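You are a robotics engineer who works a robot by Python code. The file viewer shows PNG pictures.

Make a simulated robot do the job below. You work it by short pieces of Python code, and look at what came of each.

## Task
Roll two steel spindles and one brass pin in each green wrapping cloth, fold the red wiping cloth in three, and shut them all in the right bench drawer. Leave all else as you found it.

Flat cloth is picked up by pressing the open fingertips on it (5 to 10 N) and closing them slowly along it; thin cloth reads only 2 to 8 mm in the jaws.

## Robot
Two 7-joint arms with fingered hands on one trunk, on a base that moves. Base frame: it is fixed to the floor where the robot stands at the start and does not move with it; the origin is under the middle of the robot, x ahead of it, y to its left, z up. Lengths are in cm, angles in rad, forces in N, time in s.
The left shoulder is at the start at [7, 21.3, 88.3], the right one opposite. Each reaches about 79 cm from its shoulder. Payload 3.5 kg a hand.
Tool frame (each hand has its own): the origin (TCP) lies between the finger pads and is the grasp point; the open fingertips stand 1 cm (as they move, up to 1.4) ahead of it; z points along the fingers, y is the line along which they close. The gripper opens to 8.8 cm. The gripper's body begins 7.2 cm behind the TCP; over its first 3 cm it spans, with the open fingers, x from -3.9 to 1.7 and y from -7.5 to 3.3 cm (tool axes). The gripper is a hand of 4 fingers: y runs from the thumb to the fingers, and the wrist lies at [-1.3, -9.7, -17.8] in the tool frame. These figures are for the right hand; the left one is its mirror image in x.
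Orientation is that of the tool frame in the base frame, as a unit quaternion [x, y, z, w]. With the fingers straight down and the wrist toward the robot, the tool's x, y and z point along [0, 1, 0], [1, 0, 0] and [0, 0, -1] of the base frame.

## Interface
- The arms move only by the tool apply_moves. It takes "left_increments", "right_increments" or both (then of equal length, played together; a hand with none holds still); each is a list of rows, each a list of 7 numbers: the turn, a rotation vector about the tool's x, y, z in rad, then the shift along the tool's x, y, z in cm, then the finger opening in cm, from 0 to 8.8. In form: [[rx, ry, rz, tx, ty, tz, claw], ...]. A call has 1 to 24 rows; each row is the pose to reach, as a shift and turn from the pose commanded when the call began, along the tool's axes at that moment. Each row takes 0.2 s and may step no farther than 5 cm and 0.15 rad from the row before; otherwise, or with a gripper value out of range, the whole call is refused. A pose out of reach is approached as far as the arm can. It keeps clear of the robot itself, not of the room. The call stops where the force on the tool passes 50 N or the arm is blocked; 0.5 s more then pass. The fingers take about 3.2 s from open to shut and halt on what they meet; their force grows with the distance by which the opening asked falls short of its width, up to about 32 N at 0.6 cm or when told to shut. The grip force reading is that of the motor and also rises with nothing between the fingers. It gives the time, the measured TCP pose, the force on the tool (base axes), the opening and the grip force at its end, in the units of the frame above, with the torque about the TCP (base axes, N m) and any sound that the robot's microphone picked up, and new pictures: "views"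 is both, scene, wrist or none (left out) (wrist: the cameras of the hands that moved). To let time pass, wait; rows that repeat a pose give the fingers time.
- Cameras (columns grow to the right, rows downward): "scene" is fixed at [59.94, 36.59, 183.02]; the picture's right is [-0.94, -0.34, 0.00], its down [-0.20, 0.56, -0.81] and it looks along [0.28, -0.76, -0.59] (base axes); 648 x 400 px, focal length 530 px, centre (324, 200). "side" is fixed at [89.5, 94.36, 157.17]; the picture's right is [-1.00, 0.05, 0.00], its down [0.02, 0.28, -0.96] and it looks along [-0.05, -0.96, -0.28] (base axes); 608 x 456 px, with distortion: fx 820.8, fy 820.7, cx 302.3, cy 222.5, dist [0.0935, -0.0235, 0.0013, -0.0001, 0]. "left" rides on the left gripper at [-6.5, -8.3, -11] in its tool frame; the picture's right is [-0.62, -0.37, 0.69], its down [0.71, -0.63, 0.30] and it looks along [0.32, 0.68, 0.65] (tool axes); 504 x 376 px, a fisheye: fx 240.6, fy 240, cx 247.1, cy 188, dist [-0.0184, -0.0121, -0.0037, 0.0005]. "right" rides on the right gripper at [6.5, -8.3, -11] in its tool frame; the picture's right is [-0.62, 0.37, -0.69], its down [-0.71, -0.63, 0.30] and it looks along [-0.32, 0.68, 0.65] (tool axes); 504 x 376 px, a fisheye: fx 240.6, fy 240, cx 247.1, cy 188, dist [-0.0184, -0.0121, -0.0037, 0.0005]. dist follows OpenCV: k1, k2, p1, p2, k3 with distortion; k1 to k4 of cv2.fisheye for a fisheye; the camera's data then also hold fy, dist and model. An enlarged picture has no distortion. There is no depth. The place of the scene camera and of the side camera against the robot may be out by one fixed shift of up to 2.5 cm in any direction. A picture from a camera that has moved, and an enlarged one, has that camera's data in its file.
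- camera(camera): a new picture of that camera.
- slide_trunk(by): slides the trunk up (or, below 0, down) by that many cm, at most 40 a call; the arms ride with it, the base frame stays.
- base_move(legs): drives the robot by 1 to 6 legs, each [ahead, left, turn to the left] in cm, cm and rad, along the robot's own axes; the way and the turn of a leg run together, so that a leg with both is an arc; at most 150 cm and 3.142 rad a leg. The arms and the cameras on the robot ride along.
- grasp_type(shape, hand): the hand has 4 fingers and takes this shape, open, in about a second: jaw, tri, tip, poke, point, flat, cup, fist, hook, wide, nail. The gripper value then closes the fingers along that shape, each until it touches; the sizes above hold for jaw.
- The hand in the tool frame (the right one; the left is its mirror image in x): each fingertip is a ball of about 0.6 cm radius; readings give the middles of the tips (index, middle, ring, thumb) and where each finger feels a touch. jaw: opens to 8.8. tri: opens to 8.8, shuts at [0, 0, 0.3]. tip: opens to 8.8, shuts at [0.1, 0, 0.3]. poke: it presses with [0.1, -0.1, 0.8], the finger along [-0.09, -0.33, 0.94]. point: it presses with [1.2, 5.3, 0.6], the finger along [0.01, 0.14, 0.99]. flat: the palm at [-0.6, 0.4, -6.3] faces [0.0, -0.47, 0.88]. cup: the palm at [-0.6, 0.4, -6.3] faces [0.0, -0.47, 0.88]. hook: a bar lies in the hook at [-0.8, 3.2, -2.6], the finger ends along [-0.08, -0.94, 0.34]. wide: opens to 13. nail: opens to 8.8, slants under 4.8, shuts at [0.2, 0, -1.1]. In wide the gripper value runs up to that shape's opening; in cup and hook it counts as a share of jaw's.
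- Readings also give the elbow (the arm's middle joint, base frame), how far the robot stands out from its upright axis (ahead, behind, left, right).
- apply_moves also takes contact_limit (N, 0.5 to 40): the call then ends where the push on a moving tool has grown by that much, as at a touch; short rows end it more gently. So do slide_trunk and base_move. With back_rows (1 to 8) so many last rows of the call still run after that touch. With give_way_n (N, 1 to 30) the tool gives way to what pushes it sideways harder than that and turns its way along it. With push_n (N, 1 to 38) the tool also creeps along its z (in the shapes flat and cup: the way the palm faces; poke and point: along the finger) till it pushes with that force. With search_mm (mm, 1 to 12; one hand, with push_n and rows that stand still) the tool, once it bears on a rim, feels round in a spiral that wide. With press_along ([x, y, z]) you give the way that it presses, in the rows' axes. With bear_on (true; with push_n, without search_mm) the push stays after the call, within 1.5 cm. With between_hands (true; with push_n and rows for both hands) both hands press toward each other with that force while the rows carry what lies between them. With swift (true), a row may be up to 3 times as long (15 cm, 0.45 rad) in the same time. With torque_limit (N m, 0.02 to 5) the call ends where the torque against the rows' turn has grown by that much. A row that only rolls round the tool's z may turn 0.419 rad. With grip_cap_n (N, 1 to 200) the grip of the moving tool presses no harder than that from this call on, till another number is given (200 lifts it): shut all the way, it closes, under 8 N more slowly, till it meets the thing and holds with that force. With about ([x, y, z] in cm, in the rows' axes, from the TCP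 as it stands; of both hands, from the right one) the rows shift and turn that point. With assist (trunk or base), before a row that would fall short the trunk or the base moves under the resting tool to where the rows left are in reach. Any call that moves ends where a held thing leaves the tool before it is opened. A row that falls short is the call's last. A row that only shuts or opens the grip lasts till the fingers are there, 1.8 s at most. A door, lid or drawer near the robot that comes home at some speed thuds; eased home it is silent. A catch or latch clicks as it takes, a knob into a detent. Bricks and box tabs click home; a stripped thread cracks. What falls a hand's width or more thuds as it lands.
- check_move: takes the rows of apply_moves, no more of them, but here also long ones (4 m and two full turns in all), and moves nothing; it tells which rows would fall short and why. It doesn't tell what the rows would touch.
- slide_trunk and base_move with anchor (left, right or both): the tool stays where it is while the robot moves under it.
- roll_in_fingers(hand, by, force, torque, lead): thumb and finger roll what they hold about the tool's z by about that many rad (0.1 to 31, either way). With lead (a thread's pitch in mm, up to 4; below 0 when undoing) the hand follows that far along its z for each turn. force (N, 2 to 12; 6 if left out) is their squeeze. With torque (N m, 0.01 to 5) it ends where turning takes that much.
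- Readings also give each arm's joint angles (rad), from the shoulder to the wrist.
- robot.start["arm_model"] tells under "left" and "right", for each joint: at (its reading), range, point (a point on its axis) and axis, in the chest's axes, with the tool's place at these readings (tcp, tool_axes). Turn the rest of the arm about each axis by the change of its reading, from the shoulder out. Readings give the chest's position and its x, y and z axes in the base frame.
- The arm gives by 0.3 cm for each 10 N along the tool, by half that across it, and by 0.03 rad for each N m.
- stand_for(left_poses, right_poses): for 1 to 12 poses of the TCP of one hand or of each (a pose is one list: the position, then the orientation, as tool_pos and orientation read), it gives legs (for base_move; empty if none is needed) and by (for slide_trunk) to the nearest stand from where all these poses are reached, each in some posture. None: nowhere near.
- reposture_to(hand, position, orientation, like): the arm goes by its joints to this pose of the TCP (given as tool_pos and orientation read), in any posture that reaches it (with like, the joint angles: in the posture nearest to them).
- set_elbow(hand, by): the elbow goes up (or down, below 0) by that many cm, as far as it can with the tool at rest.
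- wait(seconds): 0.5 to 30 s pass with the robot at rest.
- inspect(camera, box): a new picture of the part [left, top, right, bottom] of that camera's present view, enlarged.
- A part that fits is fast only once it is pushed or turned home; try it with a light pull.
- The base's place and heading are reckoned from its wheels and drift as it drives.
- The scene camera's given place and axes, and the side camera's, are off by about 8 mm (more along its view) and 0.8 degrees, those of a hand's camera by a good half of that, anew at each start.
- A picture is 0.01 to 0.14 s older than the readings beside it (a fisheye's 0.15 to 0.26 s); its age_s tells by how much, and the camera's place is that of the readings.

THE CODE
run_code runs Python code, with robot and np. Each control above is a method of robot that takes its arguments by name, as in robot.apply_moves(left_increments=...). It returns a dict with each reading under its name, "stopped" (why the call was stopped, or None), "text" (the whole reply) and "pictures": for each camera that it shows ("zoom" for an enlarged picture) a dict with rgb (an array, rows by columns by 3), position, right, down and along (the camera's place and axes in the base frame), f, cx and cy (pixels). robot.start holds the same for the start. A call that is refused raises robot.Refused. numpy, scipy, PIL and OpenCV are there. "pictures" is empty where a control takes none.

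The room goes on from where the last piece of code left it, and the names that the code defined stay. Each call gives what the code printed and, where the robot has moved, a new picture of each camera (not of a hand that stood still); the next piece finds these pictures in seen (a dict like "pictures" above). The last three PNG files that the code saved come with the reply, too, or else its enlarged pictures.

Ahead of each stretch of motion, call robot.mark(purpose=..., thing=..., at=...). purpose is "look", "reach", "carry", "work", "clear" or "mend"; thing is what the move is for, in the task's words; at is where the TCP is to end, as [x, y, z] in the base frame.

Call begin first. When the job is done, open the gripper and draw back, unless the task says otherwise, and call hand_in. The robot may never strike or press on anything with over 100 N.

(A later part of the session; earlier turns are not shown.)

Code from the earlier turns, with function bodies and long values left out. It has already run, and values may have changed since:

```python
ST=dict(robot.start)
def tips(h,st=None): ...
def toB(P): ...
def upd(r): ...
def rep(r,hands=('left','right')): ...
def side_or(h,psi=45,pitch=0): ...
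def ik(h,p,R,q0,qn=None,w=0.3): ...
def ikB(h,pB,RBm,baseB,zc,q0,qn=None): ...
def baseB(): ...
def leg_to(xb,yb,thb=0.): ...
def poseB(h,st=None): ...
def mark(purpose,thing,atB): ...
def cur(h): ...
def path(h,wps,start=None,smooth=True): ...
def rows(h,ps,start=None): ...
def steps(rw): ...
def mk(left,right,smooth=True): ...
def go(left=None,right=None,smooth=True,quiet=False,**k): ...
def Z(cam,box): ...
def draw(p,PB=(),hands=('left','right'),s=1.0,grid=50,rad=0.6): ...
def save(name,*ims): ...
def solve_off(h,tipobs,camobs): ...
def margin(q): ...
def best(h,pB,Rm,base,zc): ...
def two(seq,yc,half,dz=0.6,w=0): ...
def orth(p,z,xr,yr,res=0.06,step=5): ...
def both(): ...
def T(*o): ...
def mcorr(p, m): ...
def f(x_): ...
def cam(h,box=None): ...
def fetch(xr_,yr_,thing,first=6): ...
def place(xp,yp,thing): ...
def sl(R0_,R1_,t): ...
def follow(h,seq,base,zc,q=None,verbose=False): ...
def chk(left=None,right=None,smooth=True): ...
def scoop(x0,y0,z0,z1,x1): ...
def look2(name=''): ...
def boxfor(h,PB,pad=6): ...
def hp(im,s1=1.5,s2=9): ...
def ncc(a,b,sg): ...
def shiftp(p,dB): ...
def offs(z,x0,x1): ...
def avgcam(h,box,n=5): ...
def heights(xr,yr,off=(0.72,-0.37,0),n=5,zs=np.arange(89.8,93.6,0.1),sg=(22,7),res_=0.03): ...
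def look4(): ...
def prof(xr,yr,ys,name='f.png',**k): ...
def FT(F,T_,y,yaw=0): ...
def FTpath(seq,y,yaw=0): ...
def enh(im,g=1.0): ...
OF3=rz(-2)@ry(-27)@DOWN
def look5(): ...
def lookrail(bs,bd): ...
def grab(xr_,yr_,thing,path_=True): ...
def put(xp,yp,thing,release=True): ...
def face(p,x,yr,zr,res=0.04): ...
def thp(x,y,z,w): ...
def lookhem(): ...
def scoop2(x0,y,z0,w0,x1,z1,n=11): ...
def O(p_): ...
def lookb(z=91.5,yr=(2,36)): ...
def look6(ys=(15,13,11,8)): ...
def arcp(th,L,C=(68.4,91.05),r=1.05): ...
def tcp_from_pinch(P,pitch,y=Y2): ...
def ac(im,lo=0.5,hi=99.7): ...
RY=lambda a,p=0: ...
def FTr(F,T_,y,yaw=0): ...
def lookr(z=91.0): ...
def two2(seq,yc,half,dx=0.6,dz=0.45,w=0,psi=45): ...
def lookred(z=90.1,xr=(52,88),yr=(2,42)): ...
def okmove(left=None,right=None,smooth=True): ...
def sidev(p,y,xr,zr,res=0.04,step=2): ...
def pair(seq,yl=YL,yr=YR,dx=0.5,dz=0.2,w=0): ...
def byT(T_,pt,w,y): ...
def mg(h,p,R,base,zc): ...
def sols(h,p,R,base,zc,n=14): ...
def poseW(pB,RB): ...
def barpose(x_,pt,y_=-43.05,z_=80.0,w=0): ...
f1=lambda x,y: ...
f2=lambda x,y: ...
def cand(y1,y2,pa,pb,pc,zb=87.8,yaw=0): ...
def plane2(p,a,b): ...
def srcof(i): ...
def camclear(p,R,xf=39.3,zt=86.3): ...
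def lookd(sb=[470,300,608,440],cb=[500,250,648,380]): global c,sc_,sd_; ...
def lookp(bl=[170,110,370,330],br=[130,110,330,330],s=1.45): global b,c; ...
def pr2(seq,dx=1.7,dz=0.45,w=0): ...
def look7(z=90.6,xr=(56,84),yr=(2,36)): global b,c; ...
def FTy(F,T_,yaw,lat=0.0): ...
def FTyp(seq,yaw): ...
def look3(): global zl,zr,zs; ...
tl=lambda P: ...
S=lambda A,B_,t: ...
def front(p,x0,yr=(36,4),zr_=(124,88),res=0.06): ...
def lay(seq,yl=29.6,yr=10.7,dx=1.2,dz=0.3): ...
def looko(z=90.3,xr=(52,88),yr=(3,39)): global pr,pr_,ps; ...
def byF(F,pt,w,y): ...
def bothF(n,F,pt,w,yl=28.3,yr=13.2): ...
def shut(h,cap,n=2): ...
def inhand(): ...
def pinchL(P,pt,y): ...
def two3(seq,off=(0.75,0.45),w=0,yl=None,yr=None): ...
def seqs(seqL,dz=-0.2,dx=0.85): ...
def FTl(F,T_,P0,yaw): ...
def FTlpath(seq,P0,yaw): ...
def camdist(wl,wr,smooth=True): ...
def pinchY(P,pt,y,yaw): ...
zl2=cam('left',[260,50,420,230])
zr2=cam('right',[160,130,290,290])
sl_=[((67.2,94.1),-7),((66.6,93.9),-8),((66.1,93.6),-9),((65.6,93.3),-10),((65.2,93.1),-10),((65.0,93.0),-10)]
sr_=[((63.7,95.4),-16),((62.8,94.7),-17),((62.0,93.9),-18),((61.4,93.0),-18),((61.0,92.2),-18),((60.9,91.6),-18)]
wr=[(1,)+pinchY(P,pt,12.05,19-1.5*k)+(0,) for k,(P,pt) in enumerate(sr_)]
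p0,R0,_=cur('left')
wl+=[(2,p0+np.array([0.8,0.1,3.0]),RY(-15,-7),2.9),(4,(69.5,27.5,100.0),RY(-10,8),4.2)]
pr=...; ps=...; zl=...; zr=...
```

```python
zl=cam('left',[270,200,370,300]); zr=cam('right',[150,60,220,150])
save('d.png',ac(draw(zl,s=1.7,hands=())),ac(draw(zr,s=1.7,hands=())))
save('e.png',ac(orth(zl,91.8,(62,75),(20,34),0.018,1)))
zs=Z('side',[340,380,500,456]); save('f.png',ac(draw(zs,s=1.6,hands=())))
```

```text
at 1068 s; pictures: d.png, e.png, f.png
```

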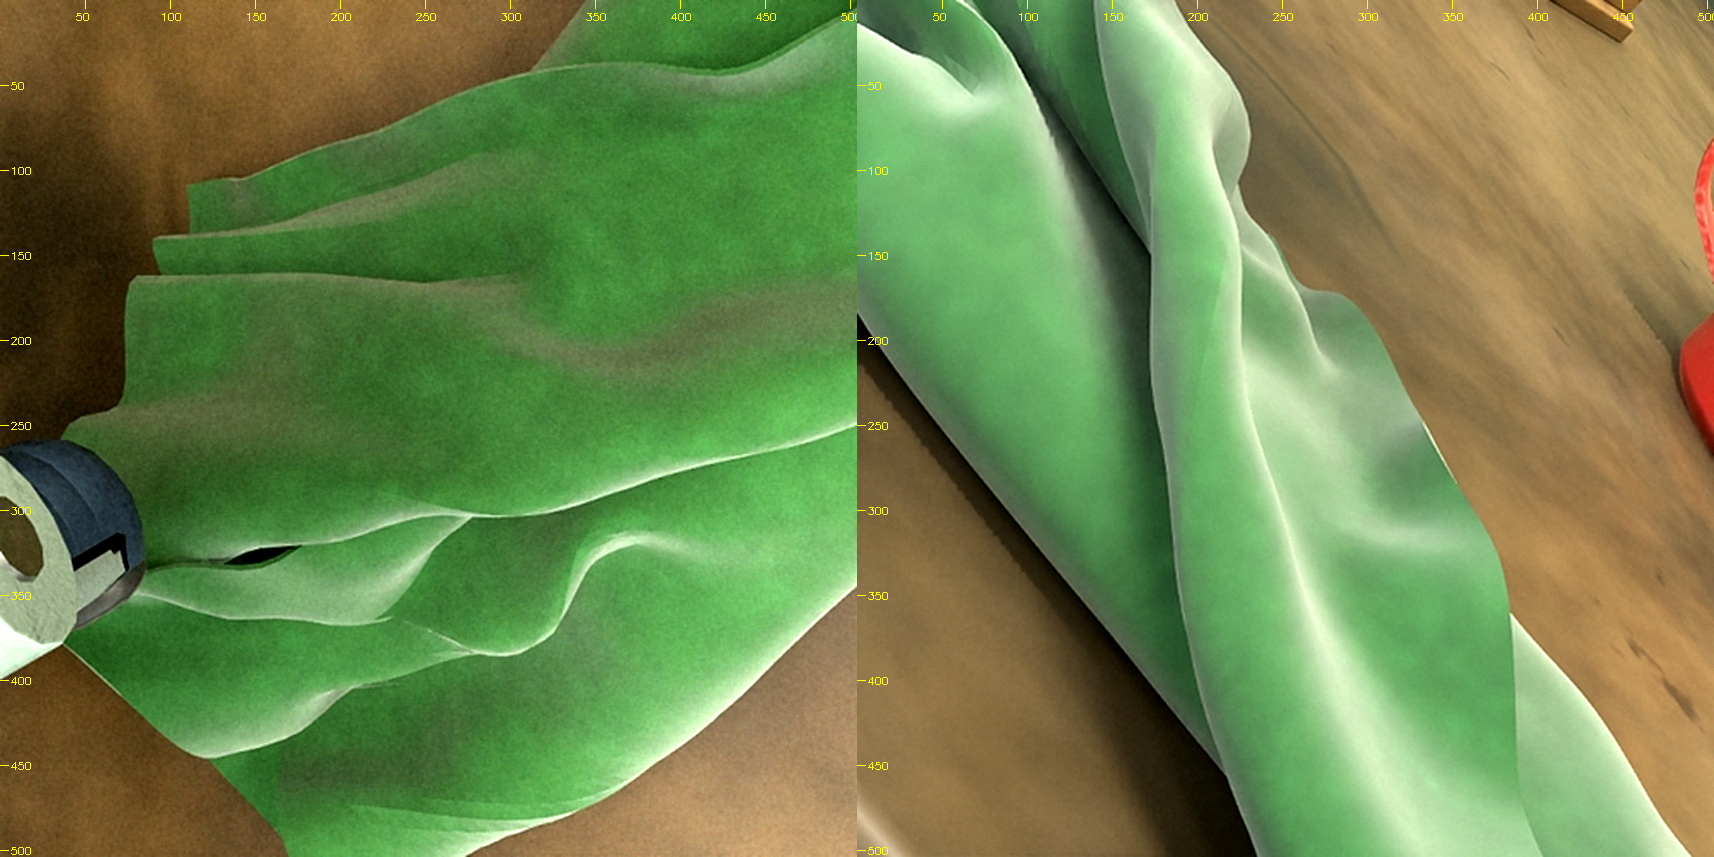

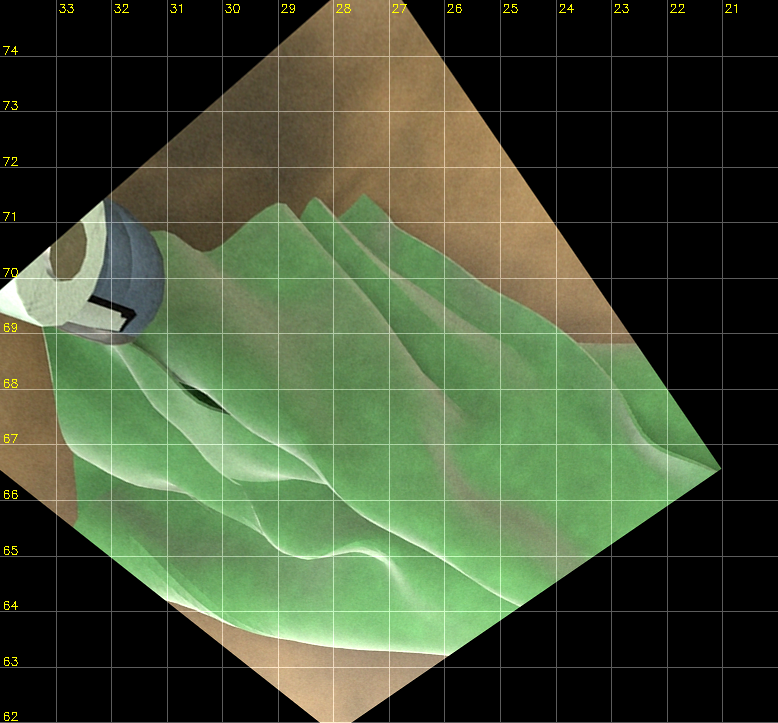

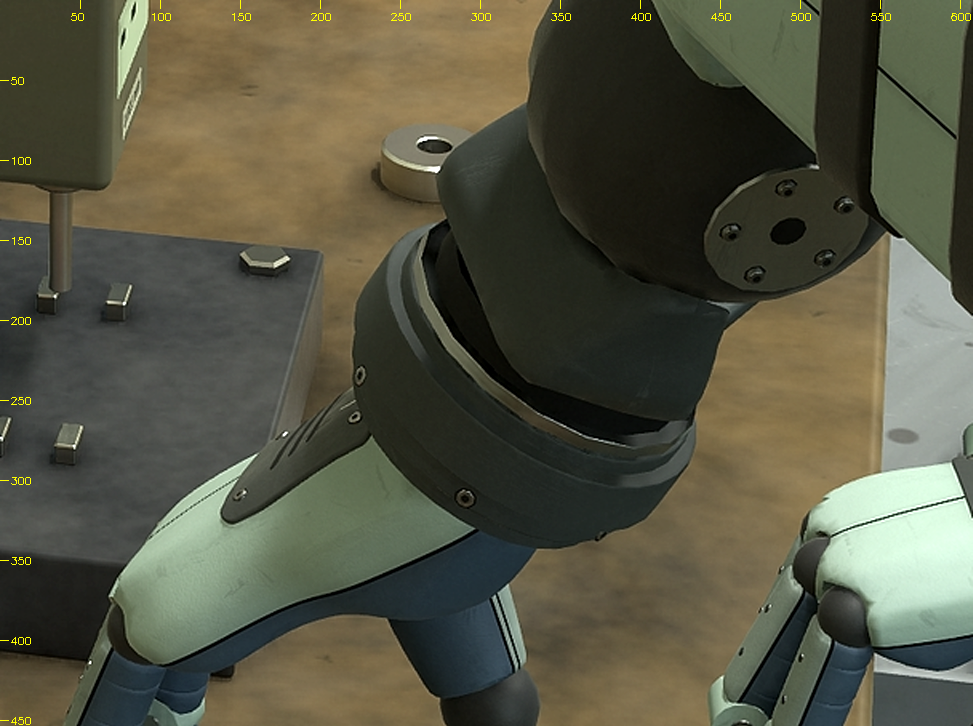

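```python
P0=(70.0,25.6); YW=-35
a=FTl((2.6,92.4),(-2.3,94.45),P0,YW)
full=[(6,)+a]+FTlpath([(0,(2.6,92.4),(-2.3,94.45)),(3,(2.6,90.9),(-2.3,92.95)),(4,(0.6,90.9),(-2.3,92.9)),(2,(-0.3,91.6),(-2.3,92.9)),(2,(-1.05,92.7),(-2.3,92.9))],P0,YW)
chk(full,None,False); print(camdist(full,None,False))
mark('reach','green wrapping cloth',a[0])
if okmove(full,None,False):
    r=go([(6,)+a],None)
    print([np.round(toB(t),2) for t in tips('left')])
    ps2=cam('left'); zl2=cam('left',[200,170,340,310]); zr=cam('right',[140,40,240,150])
    save('d.png',ac(draw(zl2,s=1.7,hands=())),ac(draw(zr,s=1.7,hands=())))
    save('e.png',ac(orth(zl,91.8,(62,75),(20,34),0.018,1)),ac(orth(zl2,91.8,(62,75),(20,34),0.018,1)))
    print(toB(zl['position']),toB(zl2['position']))
```

```text
{'left_increments': (17, (1.13, 0.274))} ['every row is in reach']
[18.7 18.4 18.2 18.  17.9 17.8 17.6 17.4 17.3 17.4 17.7 18.  18.4 18.3 18.1 16.9 15.2]
t 1069.8 stopped: None
left B [70.14 25.47 93.61] z [-0.32  0.22 -0.92] y [ 0.76 -0.53 -0.39] F [0.04 0.22 0.3 ] w 4.05 gf 0.1 q [ 1.54  0.14  1.42  1.01  1.18  0.01 -1.3 ]
[array([71.74, 23.78, 92.34]), array([72.55, 24.88, 92.28]), array([73.49, 25.94, 92.51]), array([67.97, 26.93, 94.54])]
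[ 62.04  22.48 111.7 ] [ 63.84  22.15 106.56]
at 1070 s; pictures: scene, left, side, d.png, e.png
```

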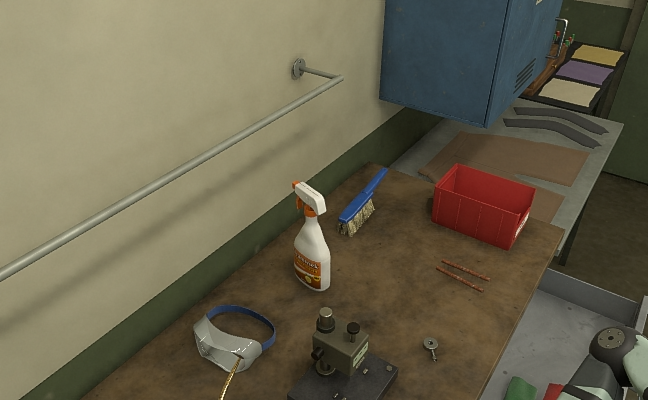

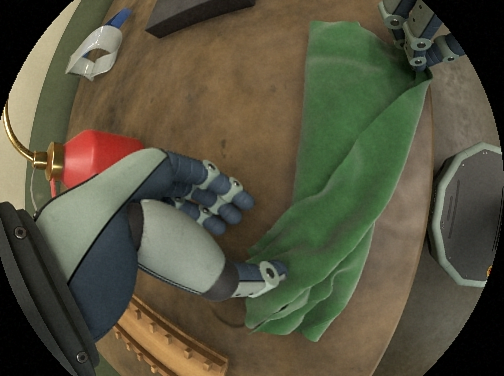

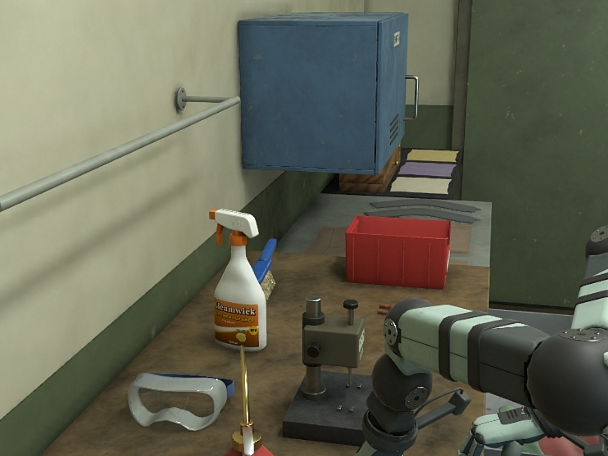

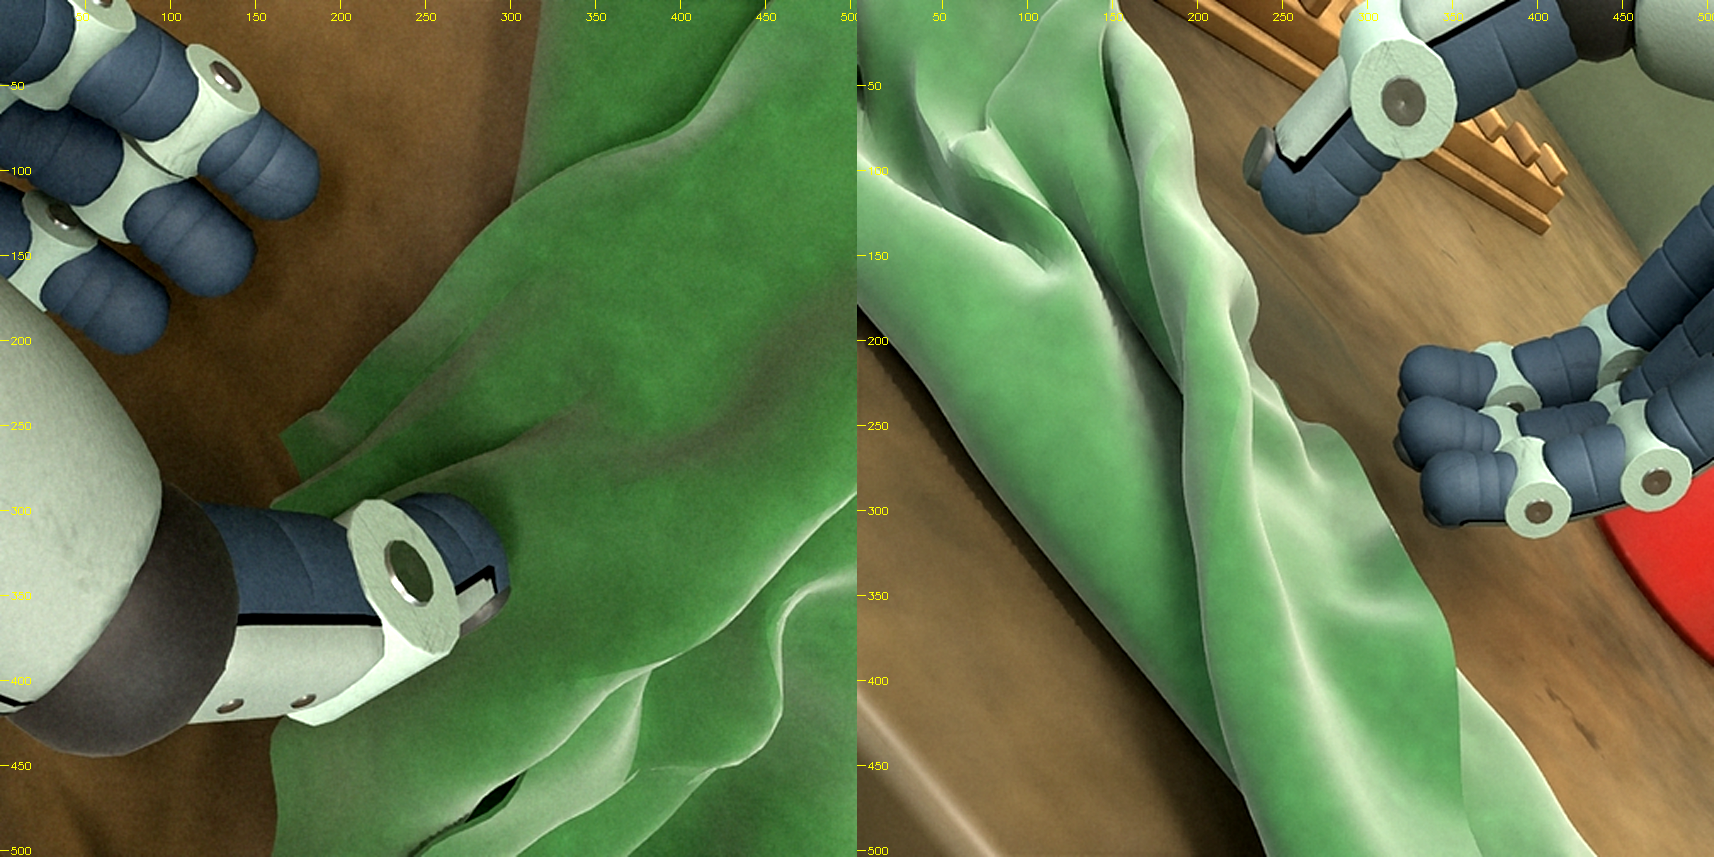

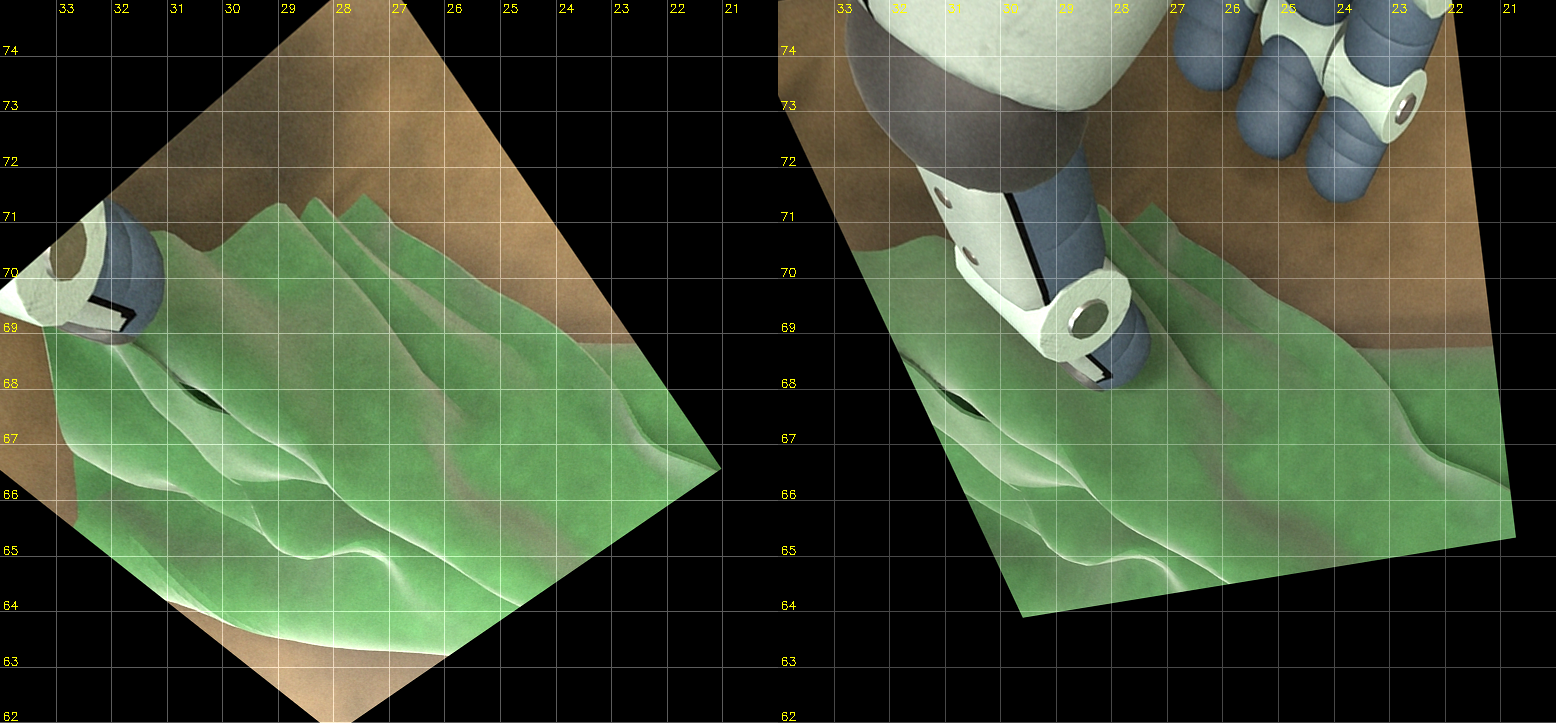

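```python
P0=(69.85,25.35)
b=FTl((2.6,90.8),(-2.3,92.7),P0,YW)
mark('work','green wrapping cloth',b[0])
r=go([(5,)+b],None,smooth=False,contact_limit=2.5)
print([np.round(toB(t),2) for t in tips('left')])
zl2=cam('left',[200,170,340,310]); zr=cam('right',[140,40,240,150])
save('d.png',ac(draw(zl2,s=1.7,hands=())),ac(draw(zr,s=1.7,hands=())))
```

```text
t 1071.3 stopped: None
left B [70.08 25.16 92.  ] z [-0.3   0.21 -0.93] y [ 0.76 -0.53 -0.37] F [ 0.06 -0.19  0.4 ] w 4.05 gf 0.2 q [ 1.51  0.16  1.41  1.04  1.13  0.04 -1.29]
[array([71.7 , 23.45, 90.79]), array([72.52, 24.55, 90.73]), array([73.34, 25.7 , 91.11]), array([67.9 , 26.64, 92.87])]
at 1071 s; pictures: scene, left, side, d.png
```

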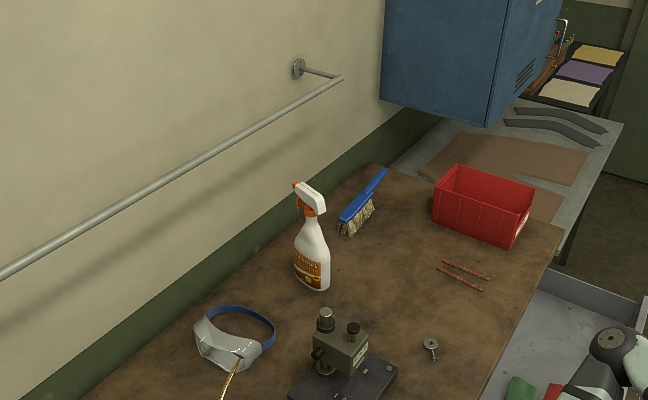

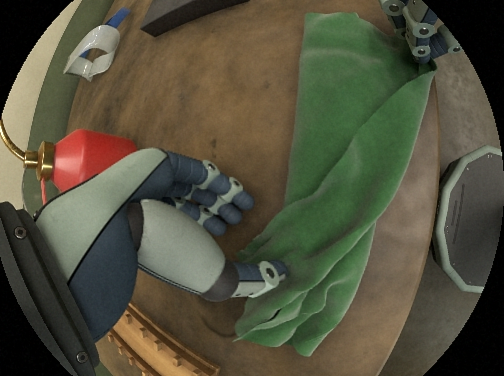

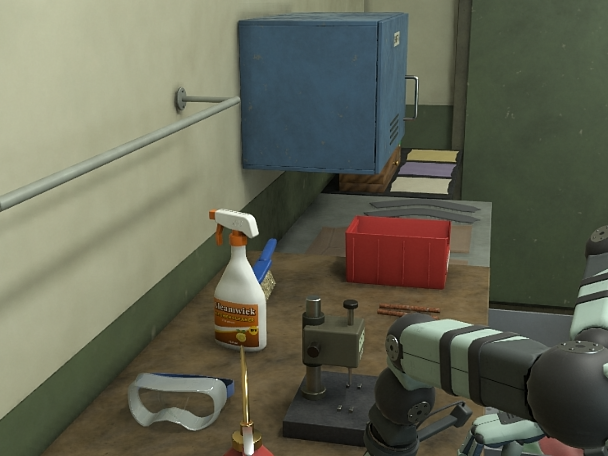

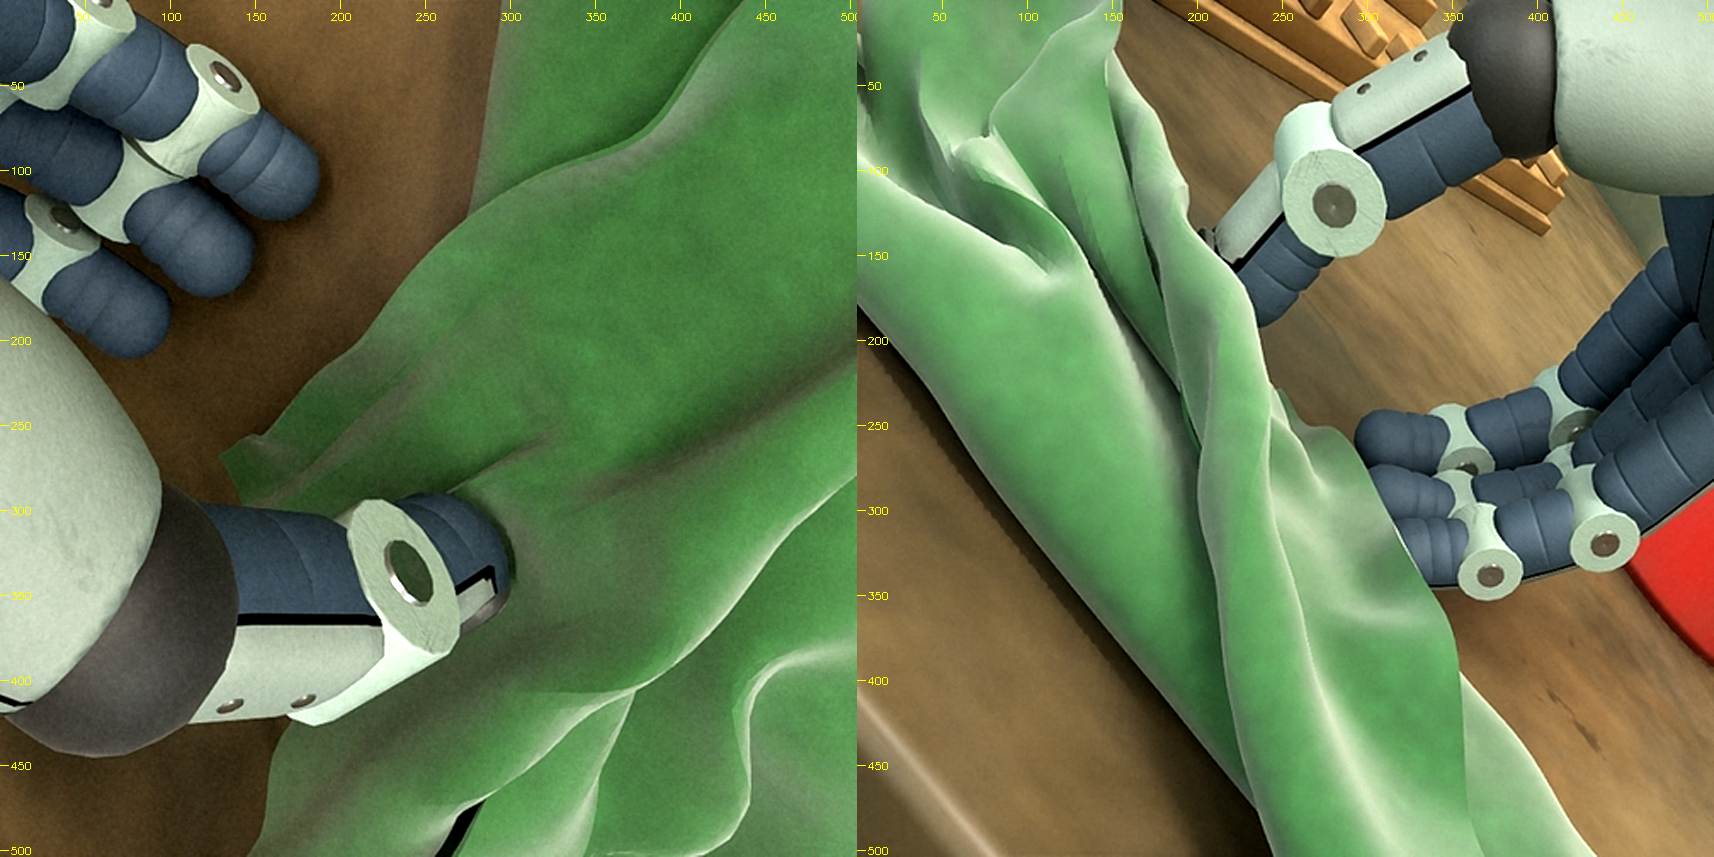

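```python
wl=FTlpath([(0,(2.6,90.8),(-2.3,92.7)),(4,(0.45,90.82),(-2.3,92.45)),(2,(-0.3,91.45),(-2.25,92.45)),(2,(-0.7,92.05),(-2.15,92.55)),(1,(-0.82,92.3),(-2.05,92.62))],P0,YW)+[(2,None,None,0)]
chk(wl,None,False)
if okmove(wl,None,False):
    r=go(wl,None,smooth=False,grip_cap_n=15)
    if ST['left_grip_force']<10: r=upd(robot.wait(seconds=0.6)); rep(r)
    print([np.round(toB(t),2) for t in tips('left')])
    zl2=cam('left',[200,170,340,310]); zr=cam('right',[140,40,240,150])
    save('d.png',ac(draw(zl2,s=1.7,hands=())),ac(draw(zr,s=1.7,hands=())))
```

```text
{'left_increments': (11, (0.33, 0.083))} ['every row is in reach']
t 1074.5 stopped: None
left B [68.76 26.16 92.67] z [-0.21  0.14 -0.97] y [ 0.79 -0.55 -0.25] F [0.23 0.28 1.1 ] w 0.0 gf 14.8 q [ 1.5   0.35  1.45  1.36  1.04  0.19 -1.2 ]
[array([68.47, 25.55, 92.33]), array([69.  , 27.01, 92.46]), array([69.98, 28.21, 92.55]), array([67.94, 26.63, 92.5 ])]
at 1075 s; pictures: scene, left, side, d.png
```

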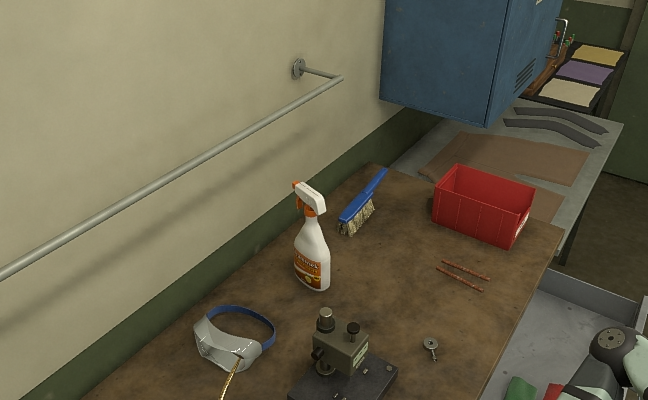

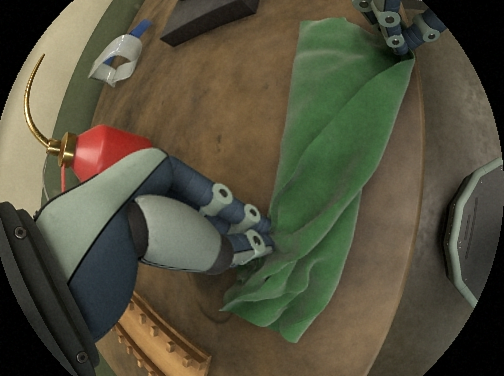

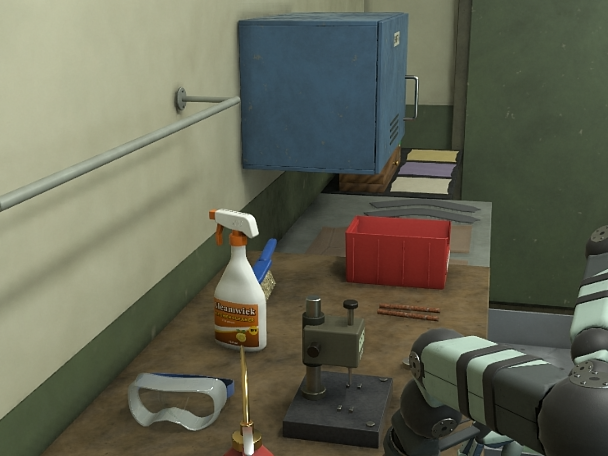

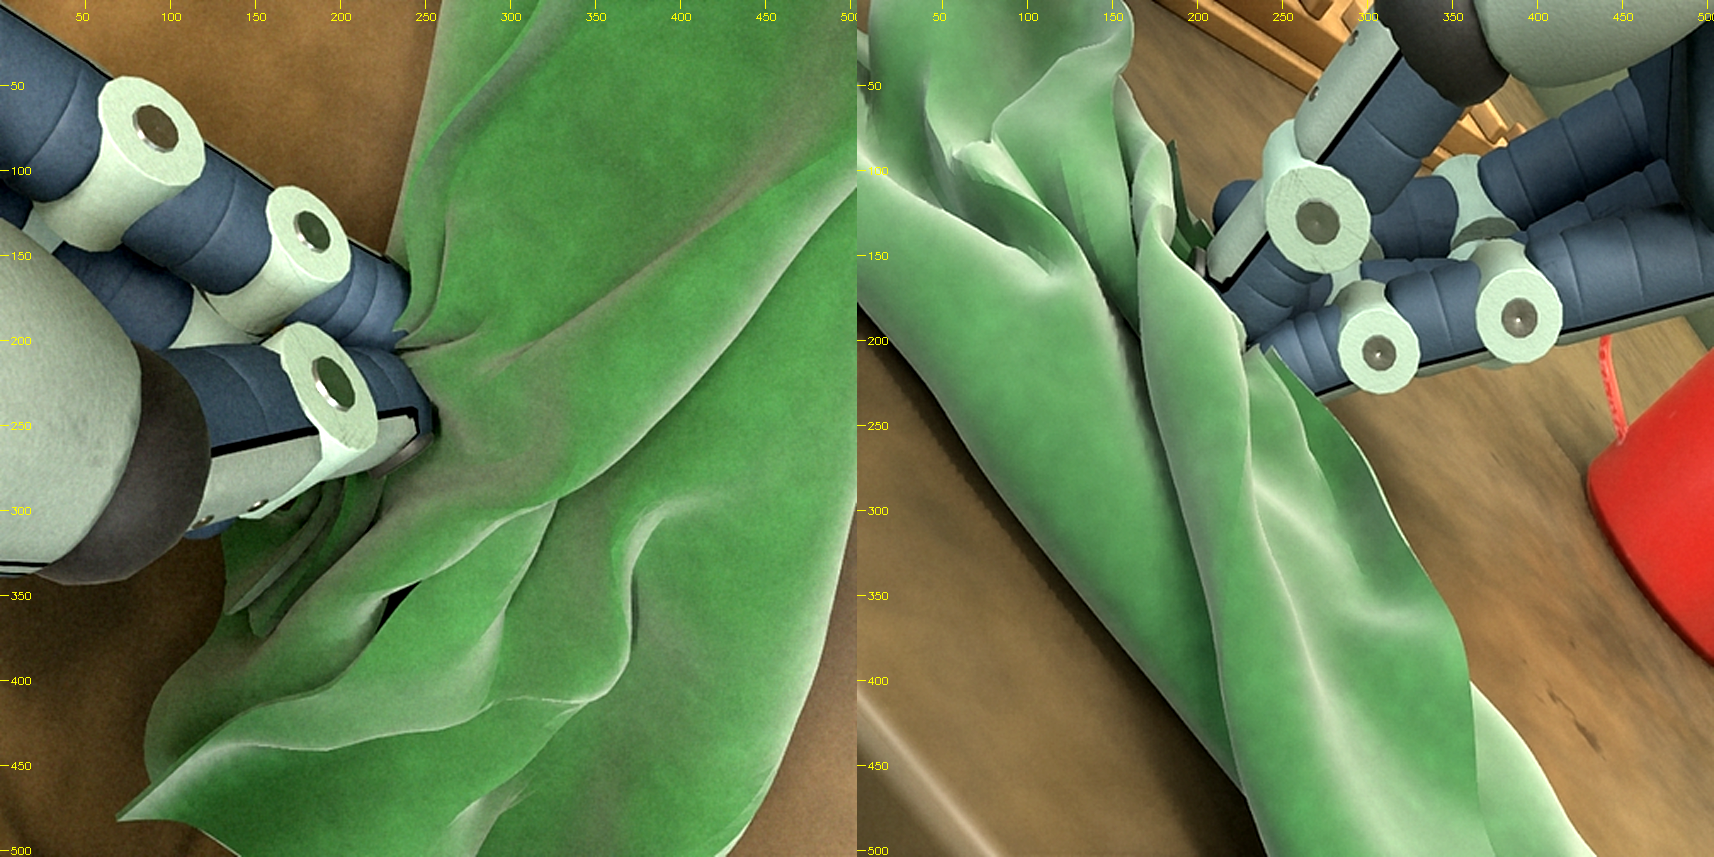

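```python
pts=[((68.4,26.3,93.4),-35,13),((68.1,26.7,94.6),-33,10),((67.5,27.3,95.6),-30,7),((66.6,28.0,96.3),-27,4),((65.5,28.7,96.5),-24,1),((64.4,29.2,96.2),-21,-2)]
wl=[(1,)+pinchY((P[0],P[2]),pt,P[1],yw)+(0,) for P,yw,pt in pts]
chk(wl,None,False); print(camdist(wl,None,False))
mark('work','green wrapping cloth',wl[-1][1])
if okmove(wl,None,False):
    r=go(wl,None,smooth=False)
    ps=cam('left'); pr=cam('right')
    zl2=cam('left',[200,60,460,330]); zr=cam('right',[90,0,300,270])
    save('d.png',ac(draw(zl2,s=1.6,hands=())),ac(draw(zr,s=1.6,hands=())))
    save('e.png',ac(orth(ps,92,(56,76),(8,36),0.035,2)))
```

```text
{'left_increments': (6, (1.35, 0.074))} ['every row is in reach']
[15.5 15.6 15.5 15.2 14.6 13.6]
t 1076.2 stopped: None
left B [64.31 29.28 96.43] z [ 0.04 -0.02 -1.  ] y [ 0.93 -0.36  0.04] F [ 0.51 -0.68 -0.5 ] w 0.0 gf 15.0 q [ 1.48  0.67  1.5   1.98  0.99  0.65 -0.82]
at 1077 s; pictures: scene, left, side, d.png, e.png
```

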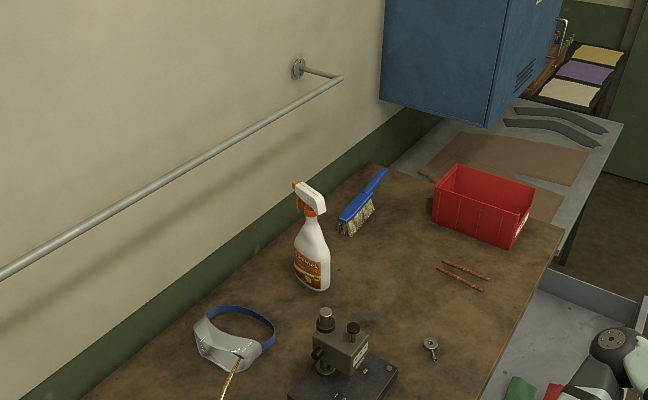

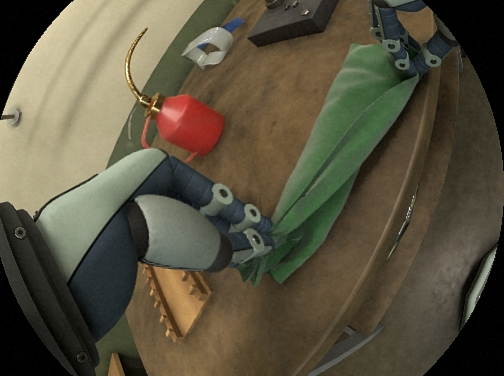

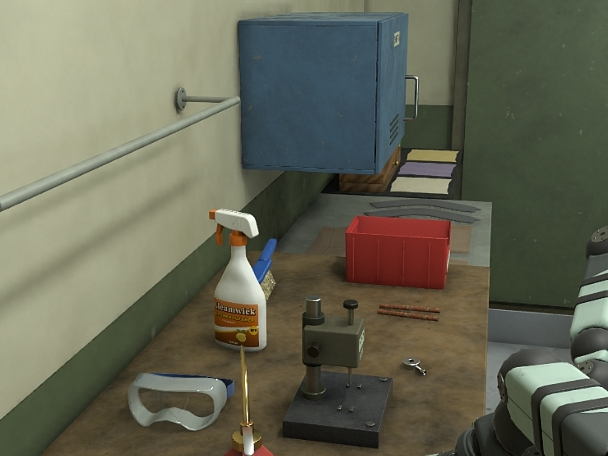

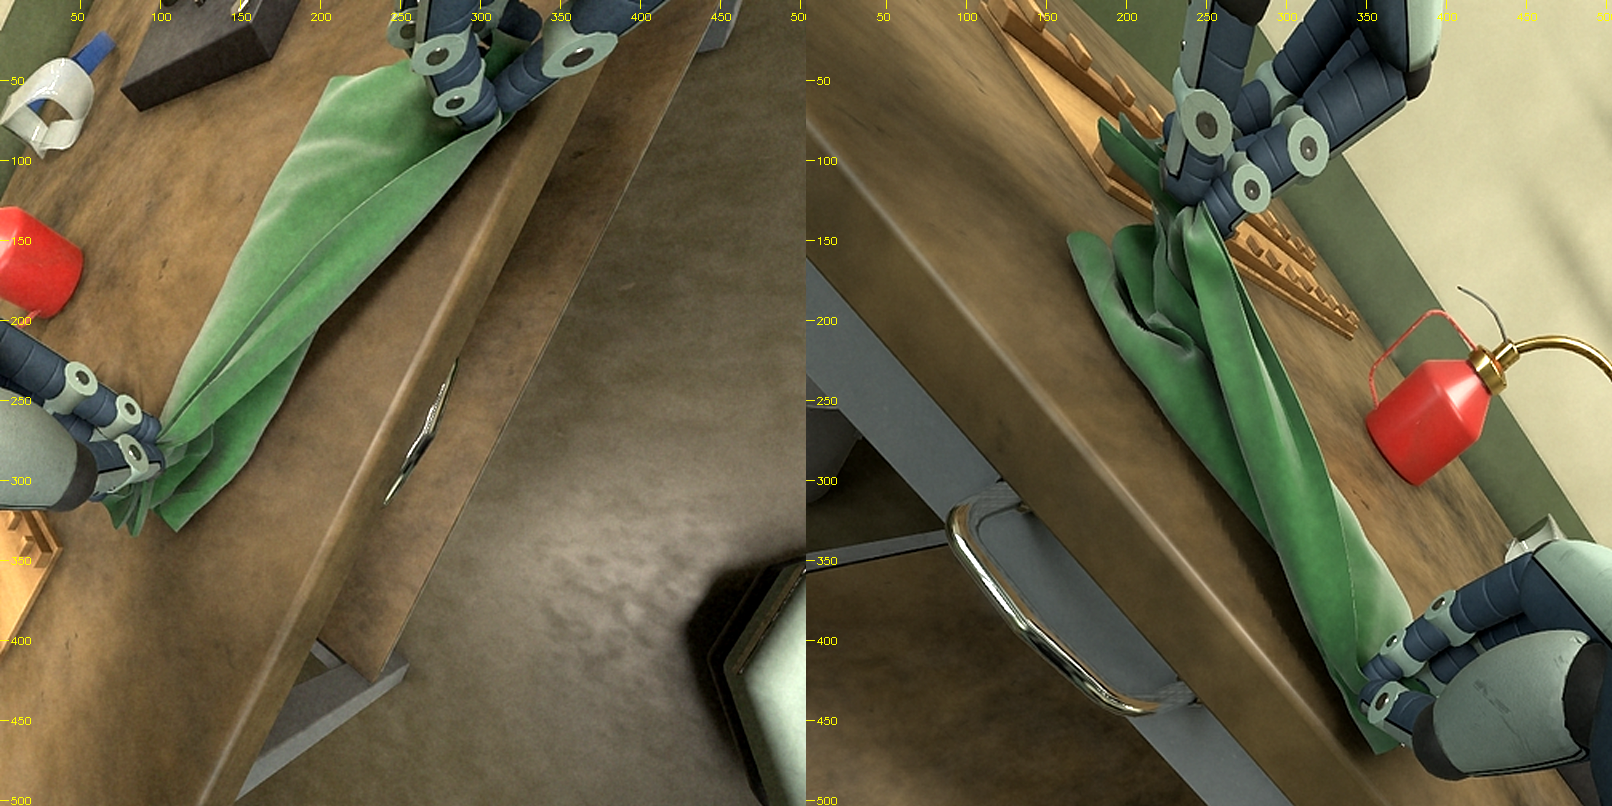

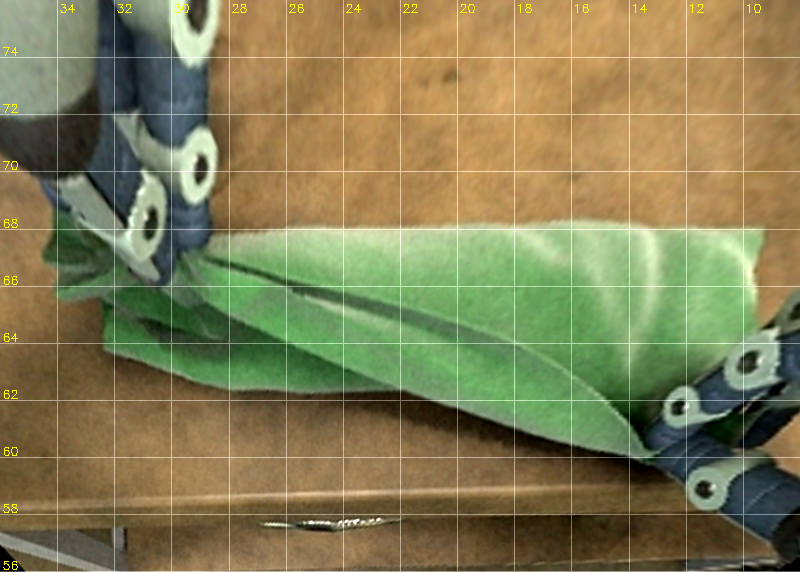

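```python
pts=[((63.6,29.2,95.3),-19,-5),((63.0,29.15,94.4),-17,-8),((62.5,29.1,93.5),-15,-11),((62.2,29.05,92.7),-13,-13),((62.0,29.0,92.1),-12,-14)]
wl=[(1,)+pinchY((P[0],P[2]),pt,P[1],yw)+(0,) for P,yw,pt in pts]
chk(wl,None,False); print(camdist(wl,None,False))
mark('work','green wrapping cloth',wl[-1][1])
if okmove(wl,None,False):
    r=go(wl,None,smooth=False)
    ps=cam('left'); pr=cam('right')
    zl2=cam('left',[200,20,460,310]); zr=cam('right',[70,0,300,270])
    save('d.png',ac(draw(zl2,s=1.6,hands=())),ac(draw(zr,s=1.6,hands=())))
    save('e.png',ac(orth(ps,91.6,(56,76),(8,36),0.035,2)))
```

```text
{'left_increments': (5, (1.11, 0.063))} ['every row is in reach']
[12.3 11.1 10.1  9.4  9. ]
t 1083.2 stopped: None
left B [61.99 28.99 92.43] z [ 0.23 -0.05 -0.97] y [ 0.95 -0.21  0.24] F [1.3  0.17 0.2 ] w 0.0 gf 14.8 q [ 1.31  0.7   1.35  2.11  0.6   1.11 -0.94]
at 1084 s; pictures: scene, left, side, d.png, e.png
```

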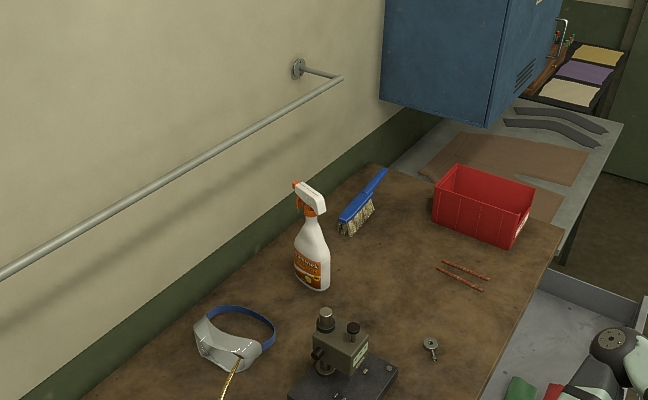

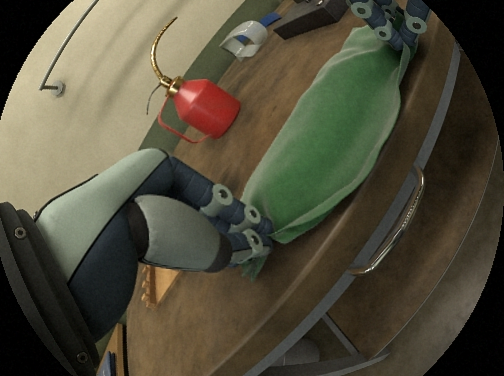

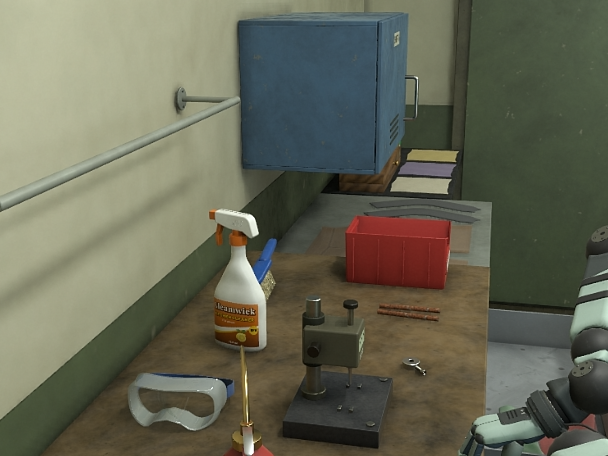

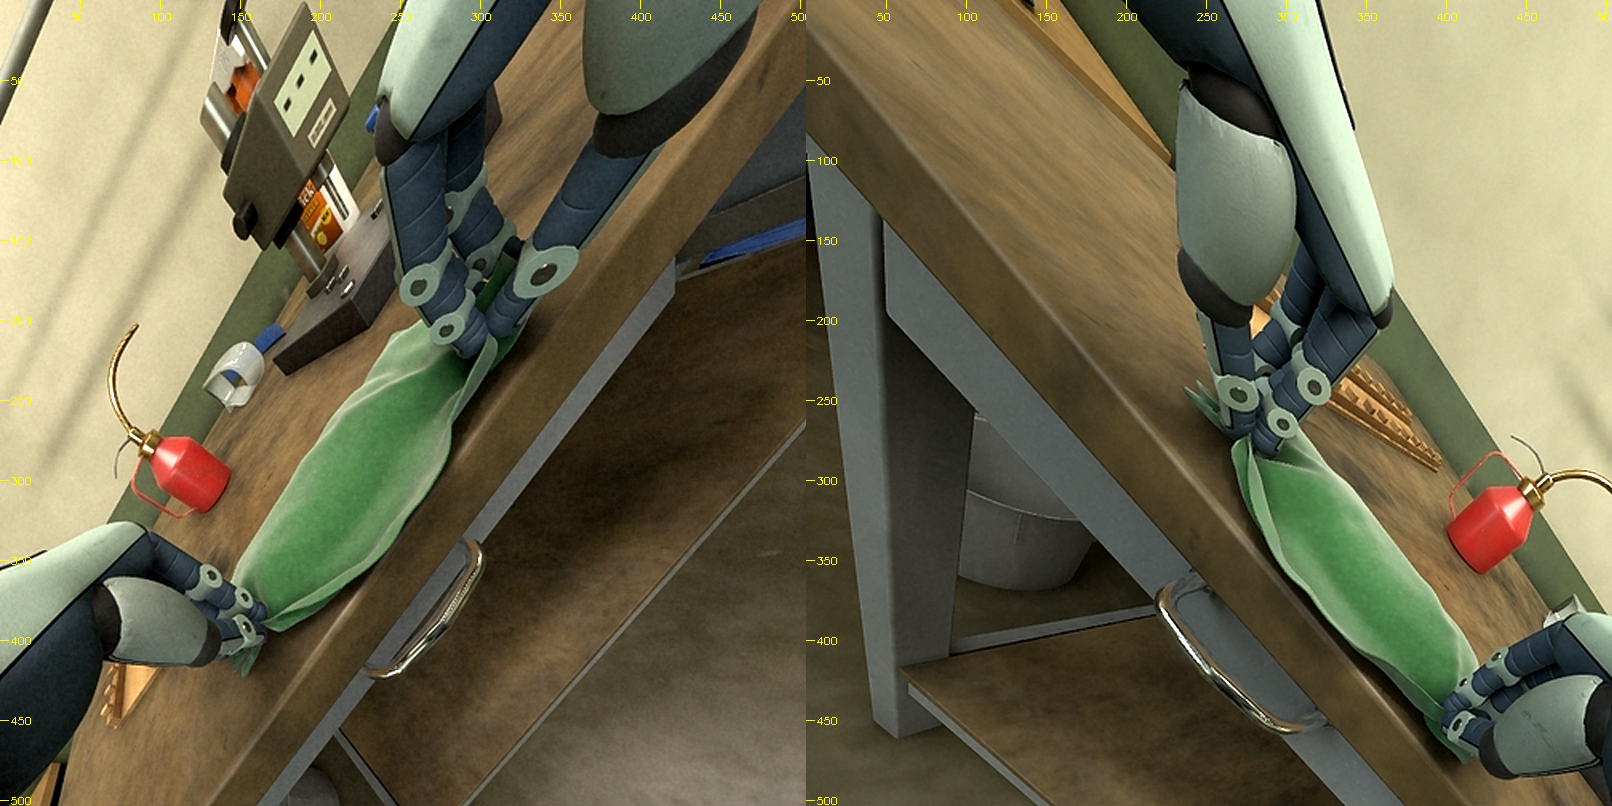

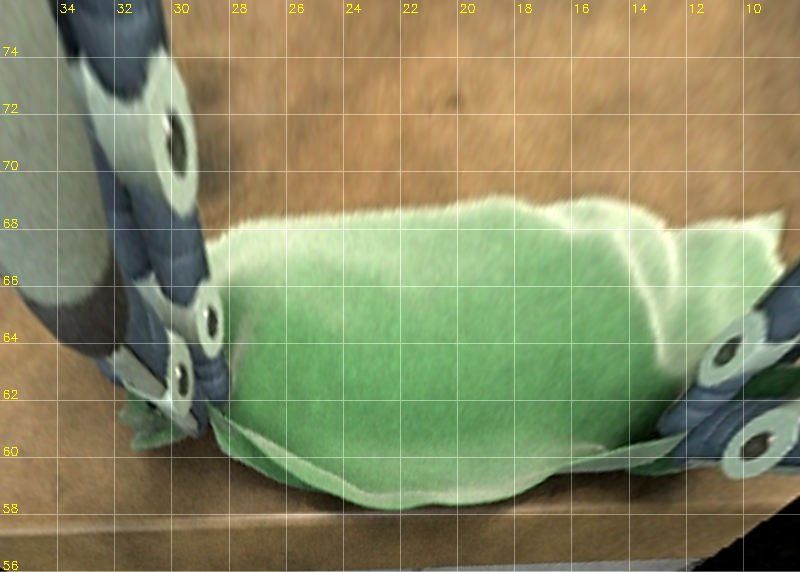

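```python
print(np.round(OF3,3))
pL,RL,_=cur('left'); pR,RR,_=cur('right')
def relz(p0,R0,w0=0):
    yv=R0[:,1].copy()
    out=[(1,p0-yv*(w-w0)/2+np.array([0,0,0.2*w]),R0,w) for w in (0.7,1.3,1.9,2.5)]
    p1=out[-1][1]
    out+=[(2,p1+np.array([-1.0,0,1.2]),R0,3.4),(2,p1+np.array([-1.2,0,4.0]),R0,4.4)]
    return out
wl=relz(pL,RL); wr=relz(pR,RR,0.37)
wl+=[(4,(62.0,28.5,100.5),RY(-15,-14),6.5)]
wr+=[(4,(62.0,5.0,101.5),RY(12,-6),4.4)]
chk(wl,wr,False); print(camdist(wl,wr,False))
mark('clear','green wrapping cloth',wl[-1][1])
if okmove(wl,wr,False):
    r=go(wl,wr,smooth=False)
    looko(91.5,(52,76),(3,37))
```

```text
[[ 0.04  0.89  0.45]
 [ 1.   -0.03 -0.02]
 [ 0.    0.45 -0.89]]
{'left_increments': (12, (1.4, 0.012)), 'right_increments': (12, (2.34, 0.051))} ['every row is in reach']
[ 9.1  9.2  9.3  9.5  9.5  9.5  9.5  9.5 10.9 12.5 14.1 15.8]
t 1091.2 stopped: None
left B [ 61.96  28.44 100.46] z [ 0.23 -0.06 -0.97] y [ 0.94 -0.25  0.24] F [ 1.36 -0.02 -0.2 ] w 6.63 gf 0.1 q [ 1.46  0.64  1.58  2.22  1.25  0.95 -0.43]
right B [ 61.92   4.86 101.48] z [ 0.11  0.02 -0.99] y [0.97 0.2  0.11] F [-1.07 -0.62 -0.3 ] w 4.25 gf 0.1 q [ 1.14  0.86  2.13  2.21  1.46  0.74 -0.69]
at 1091 s; pictures: scene, right, left, side, d.png, e.png
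```

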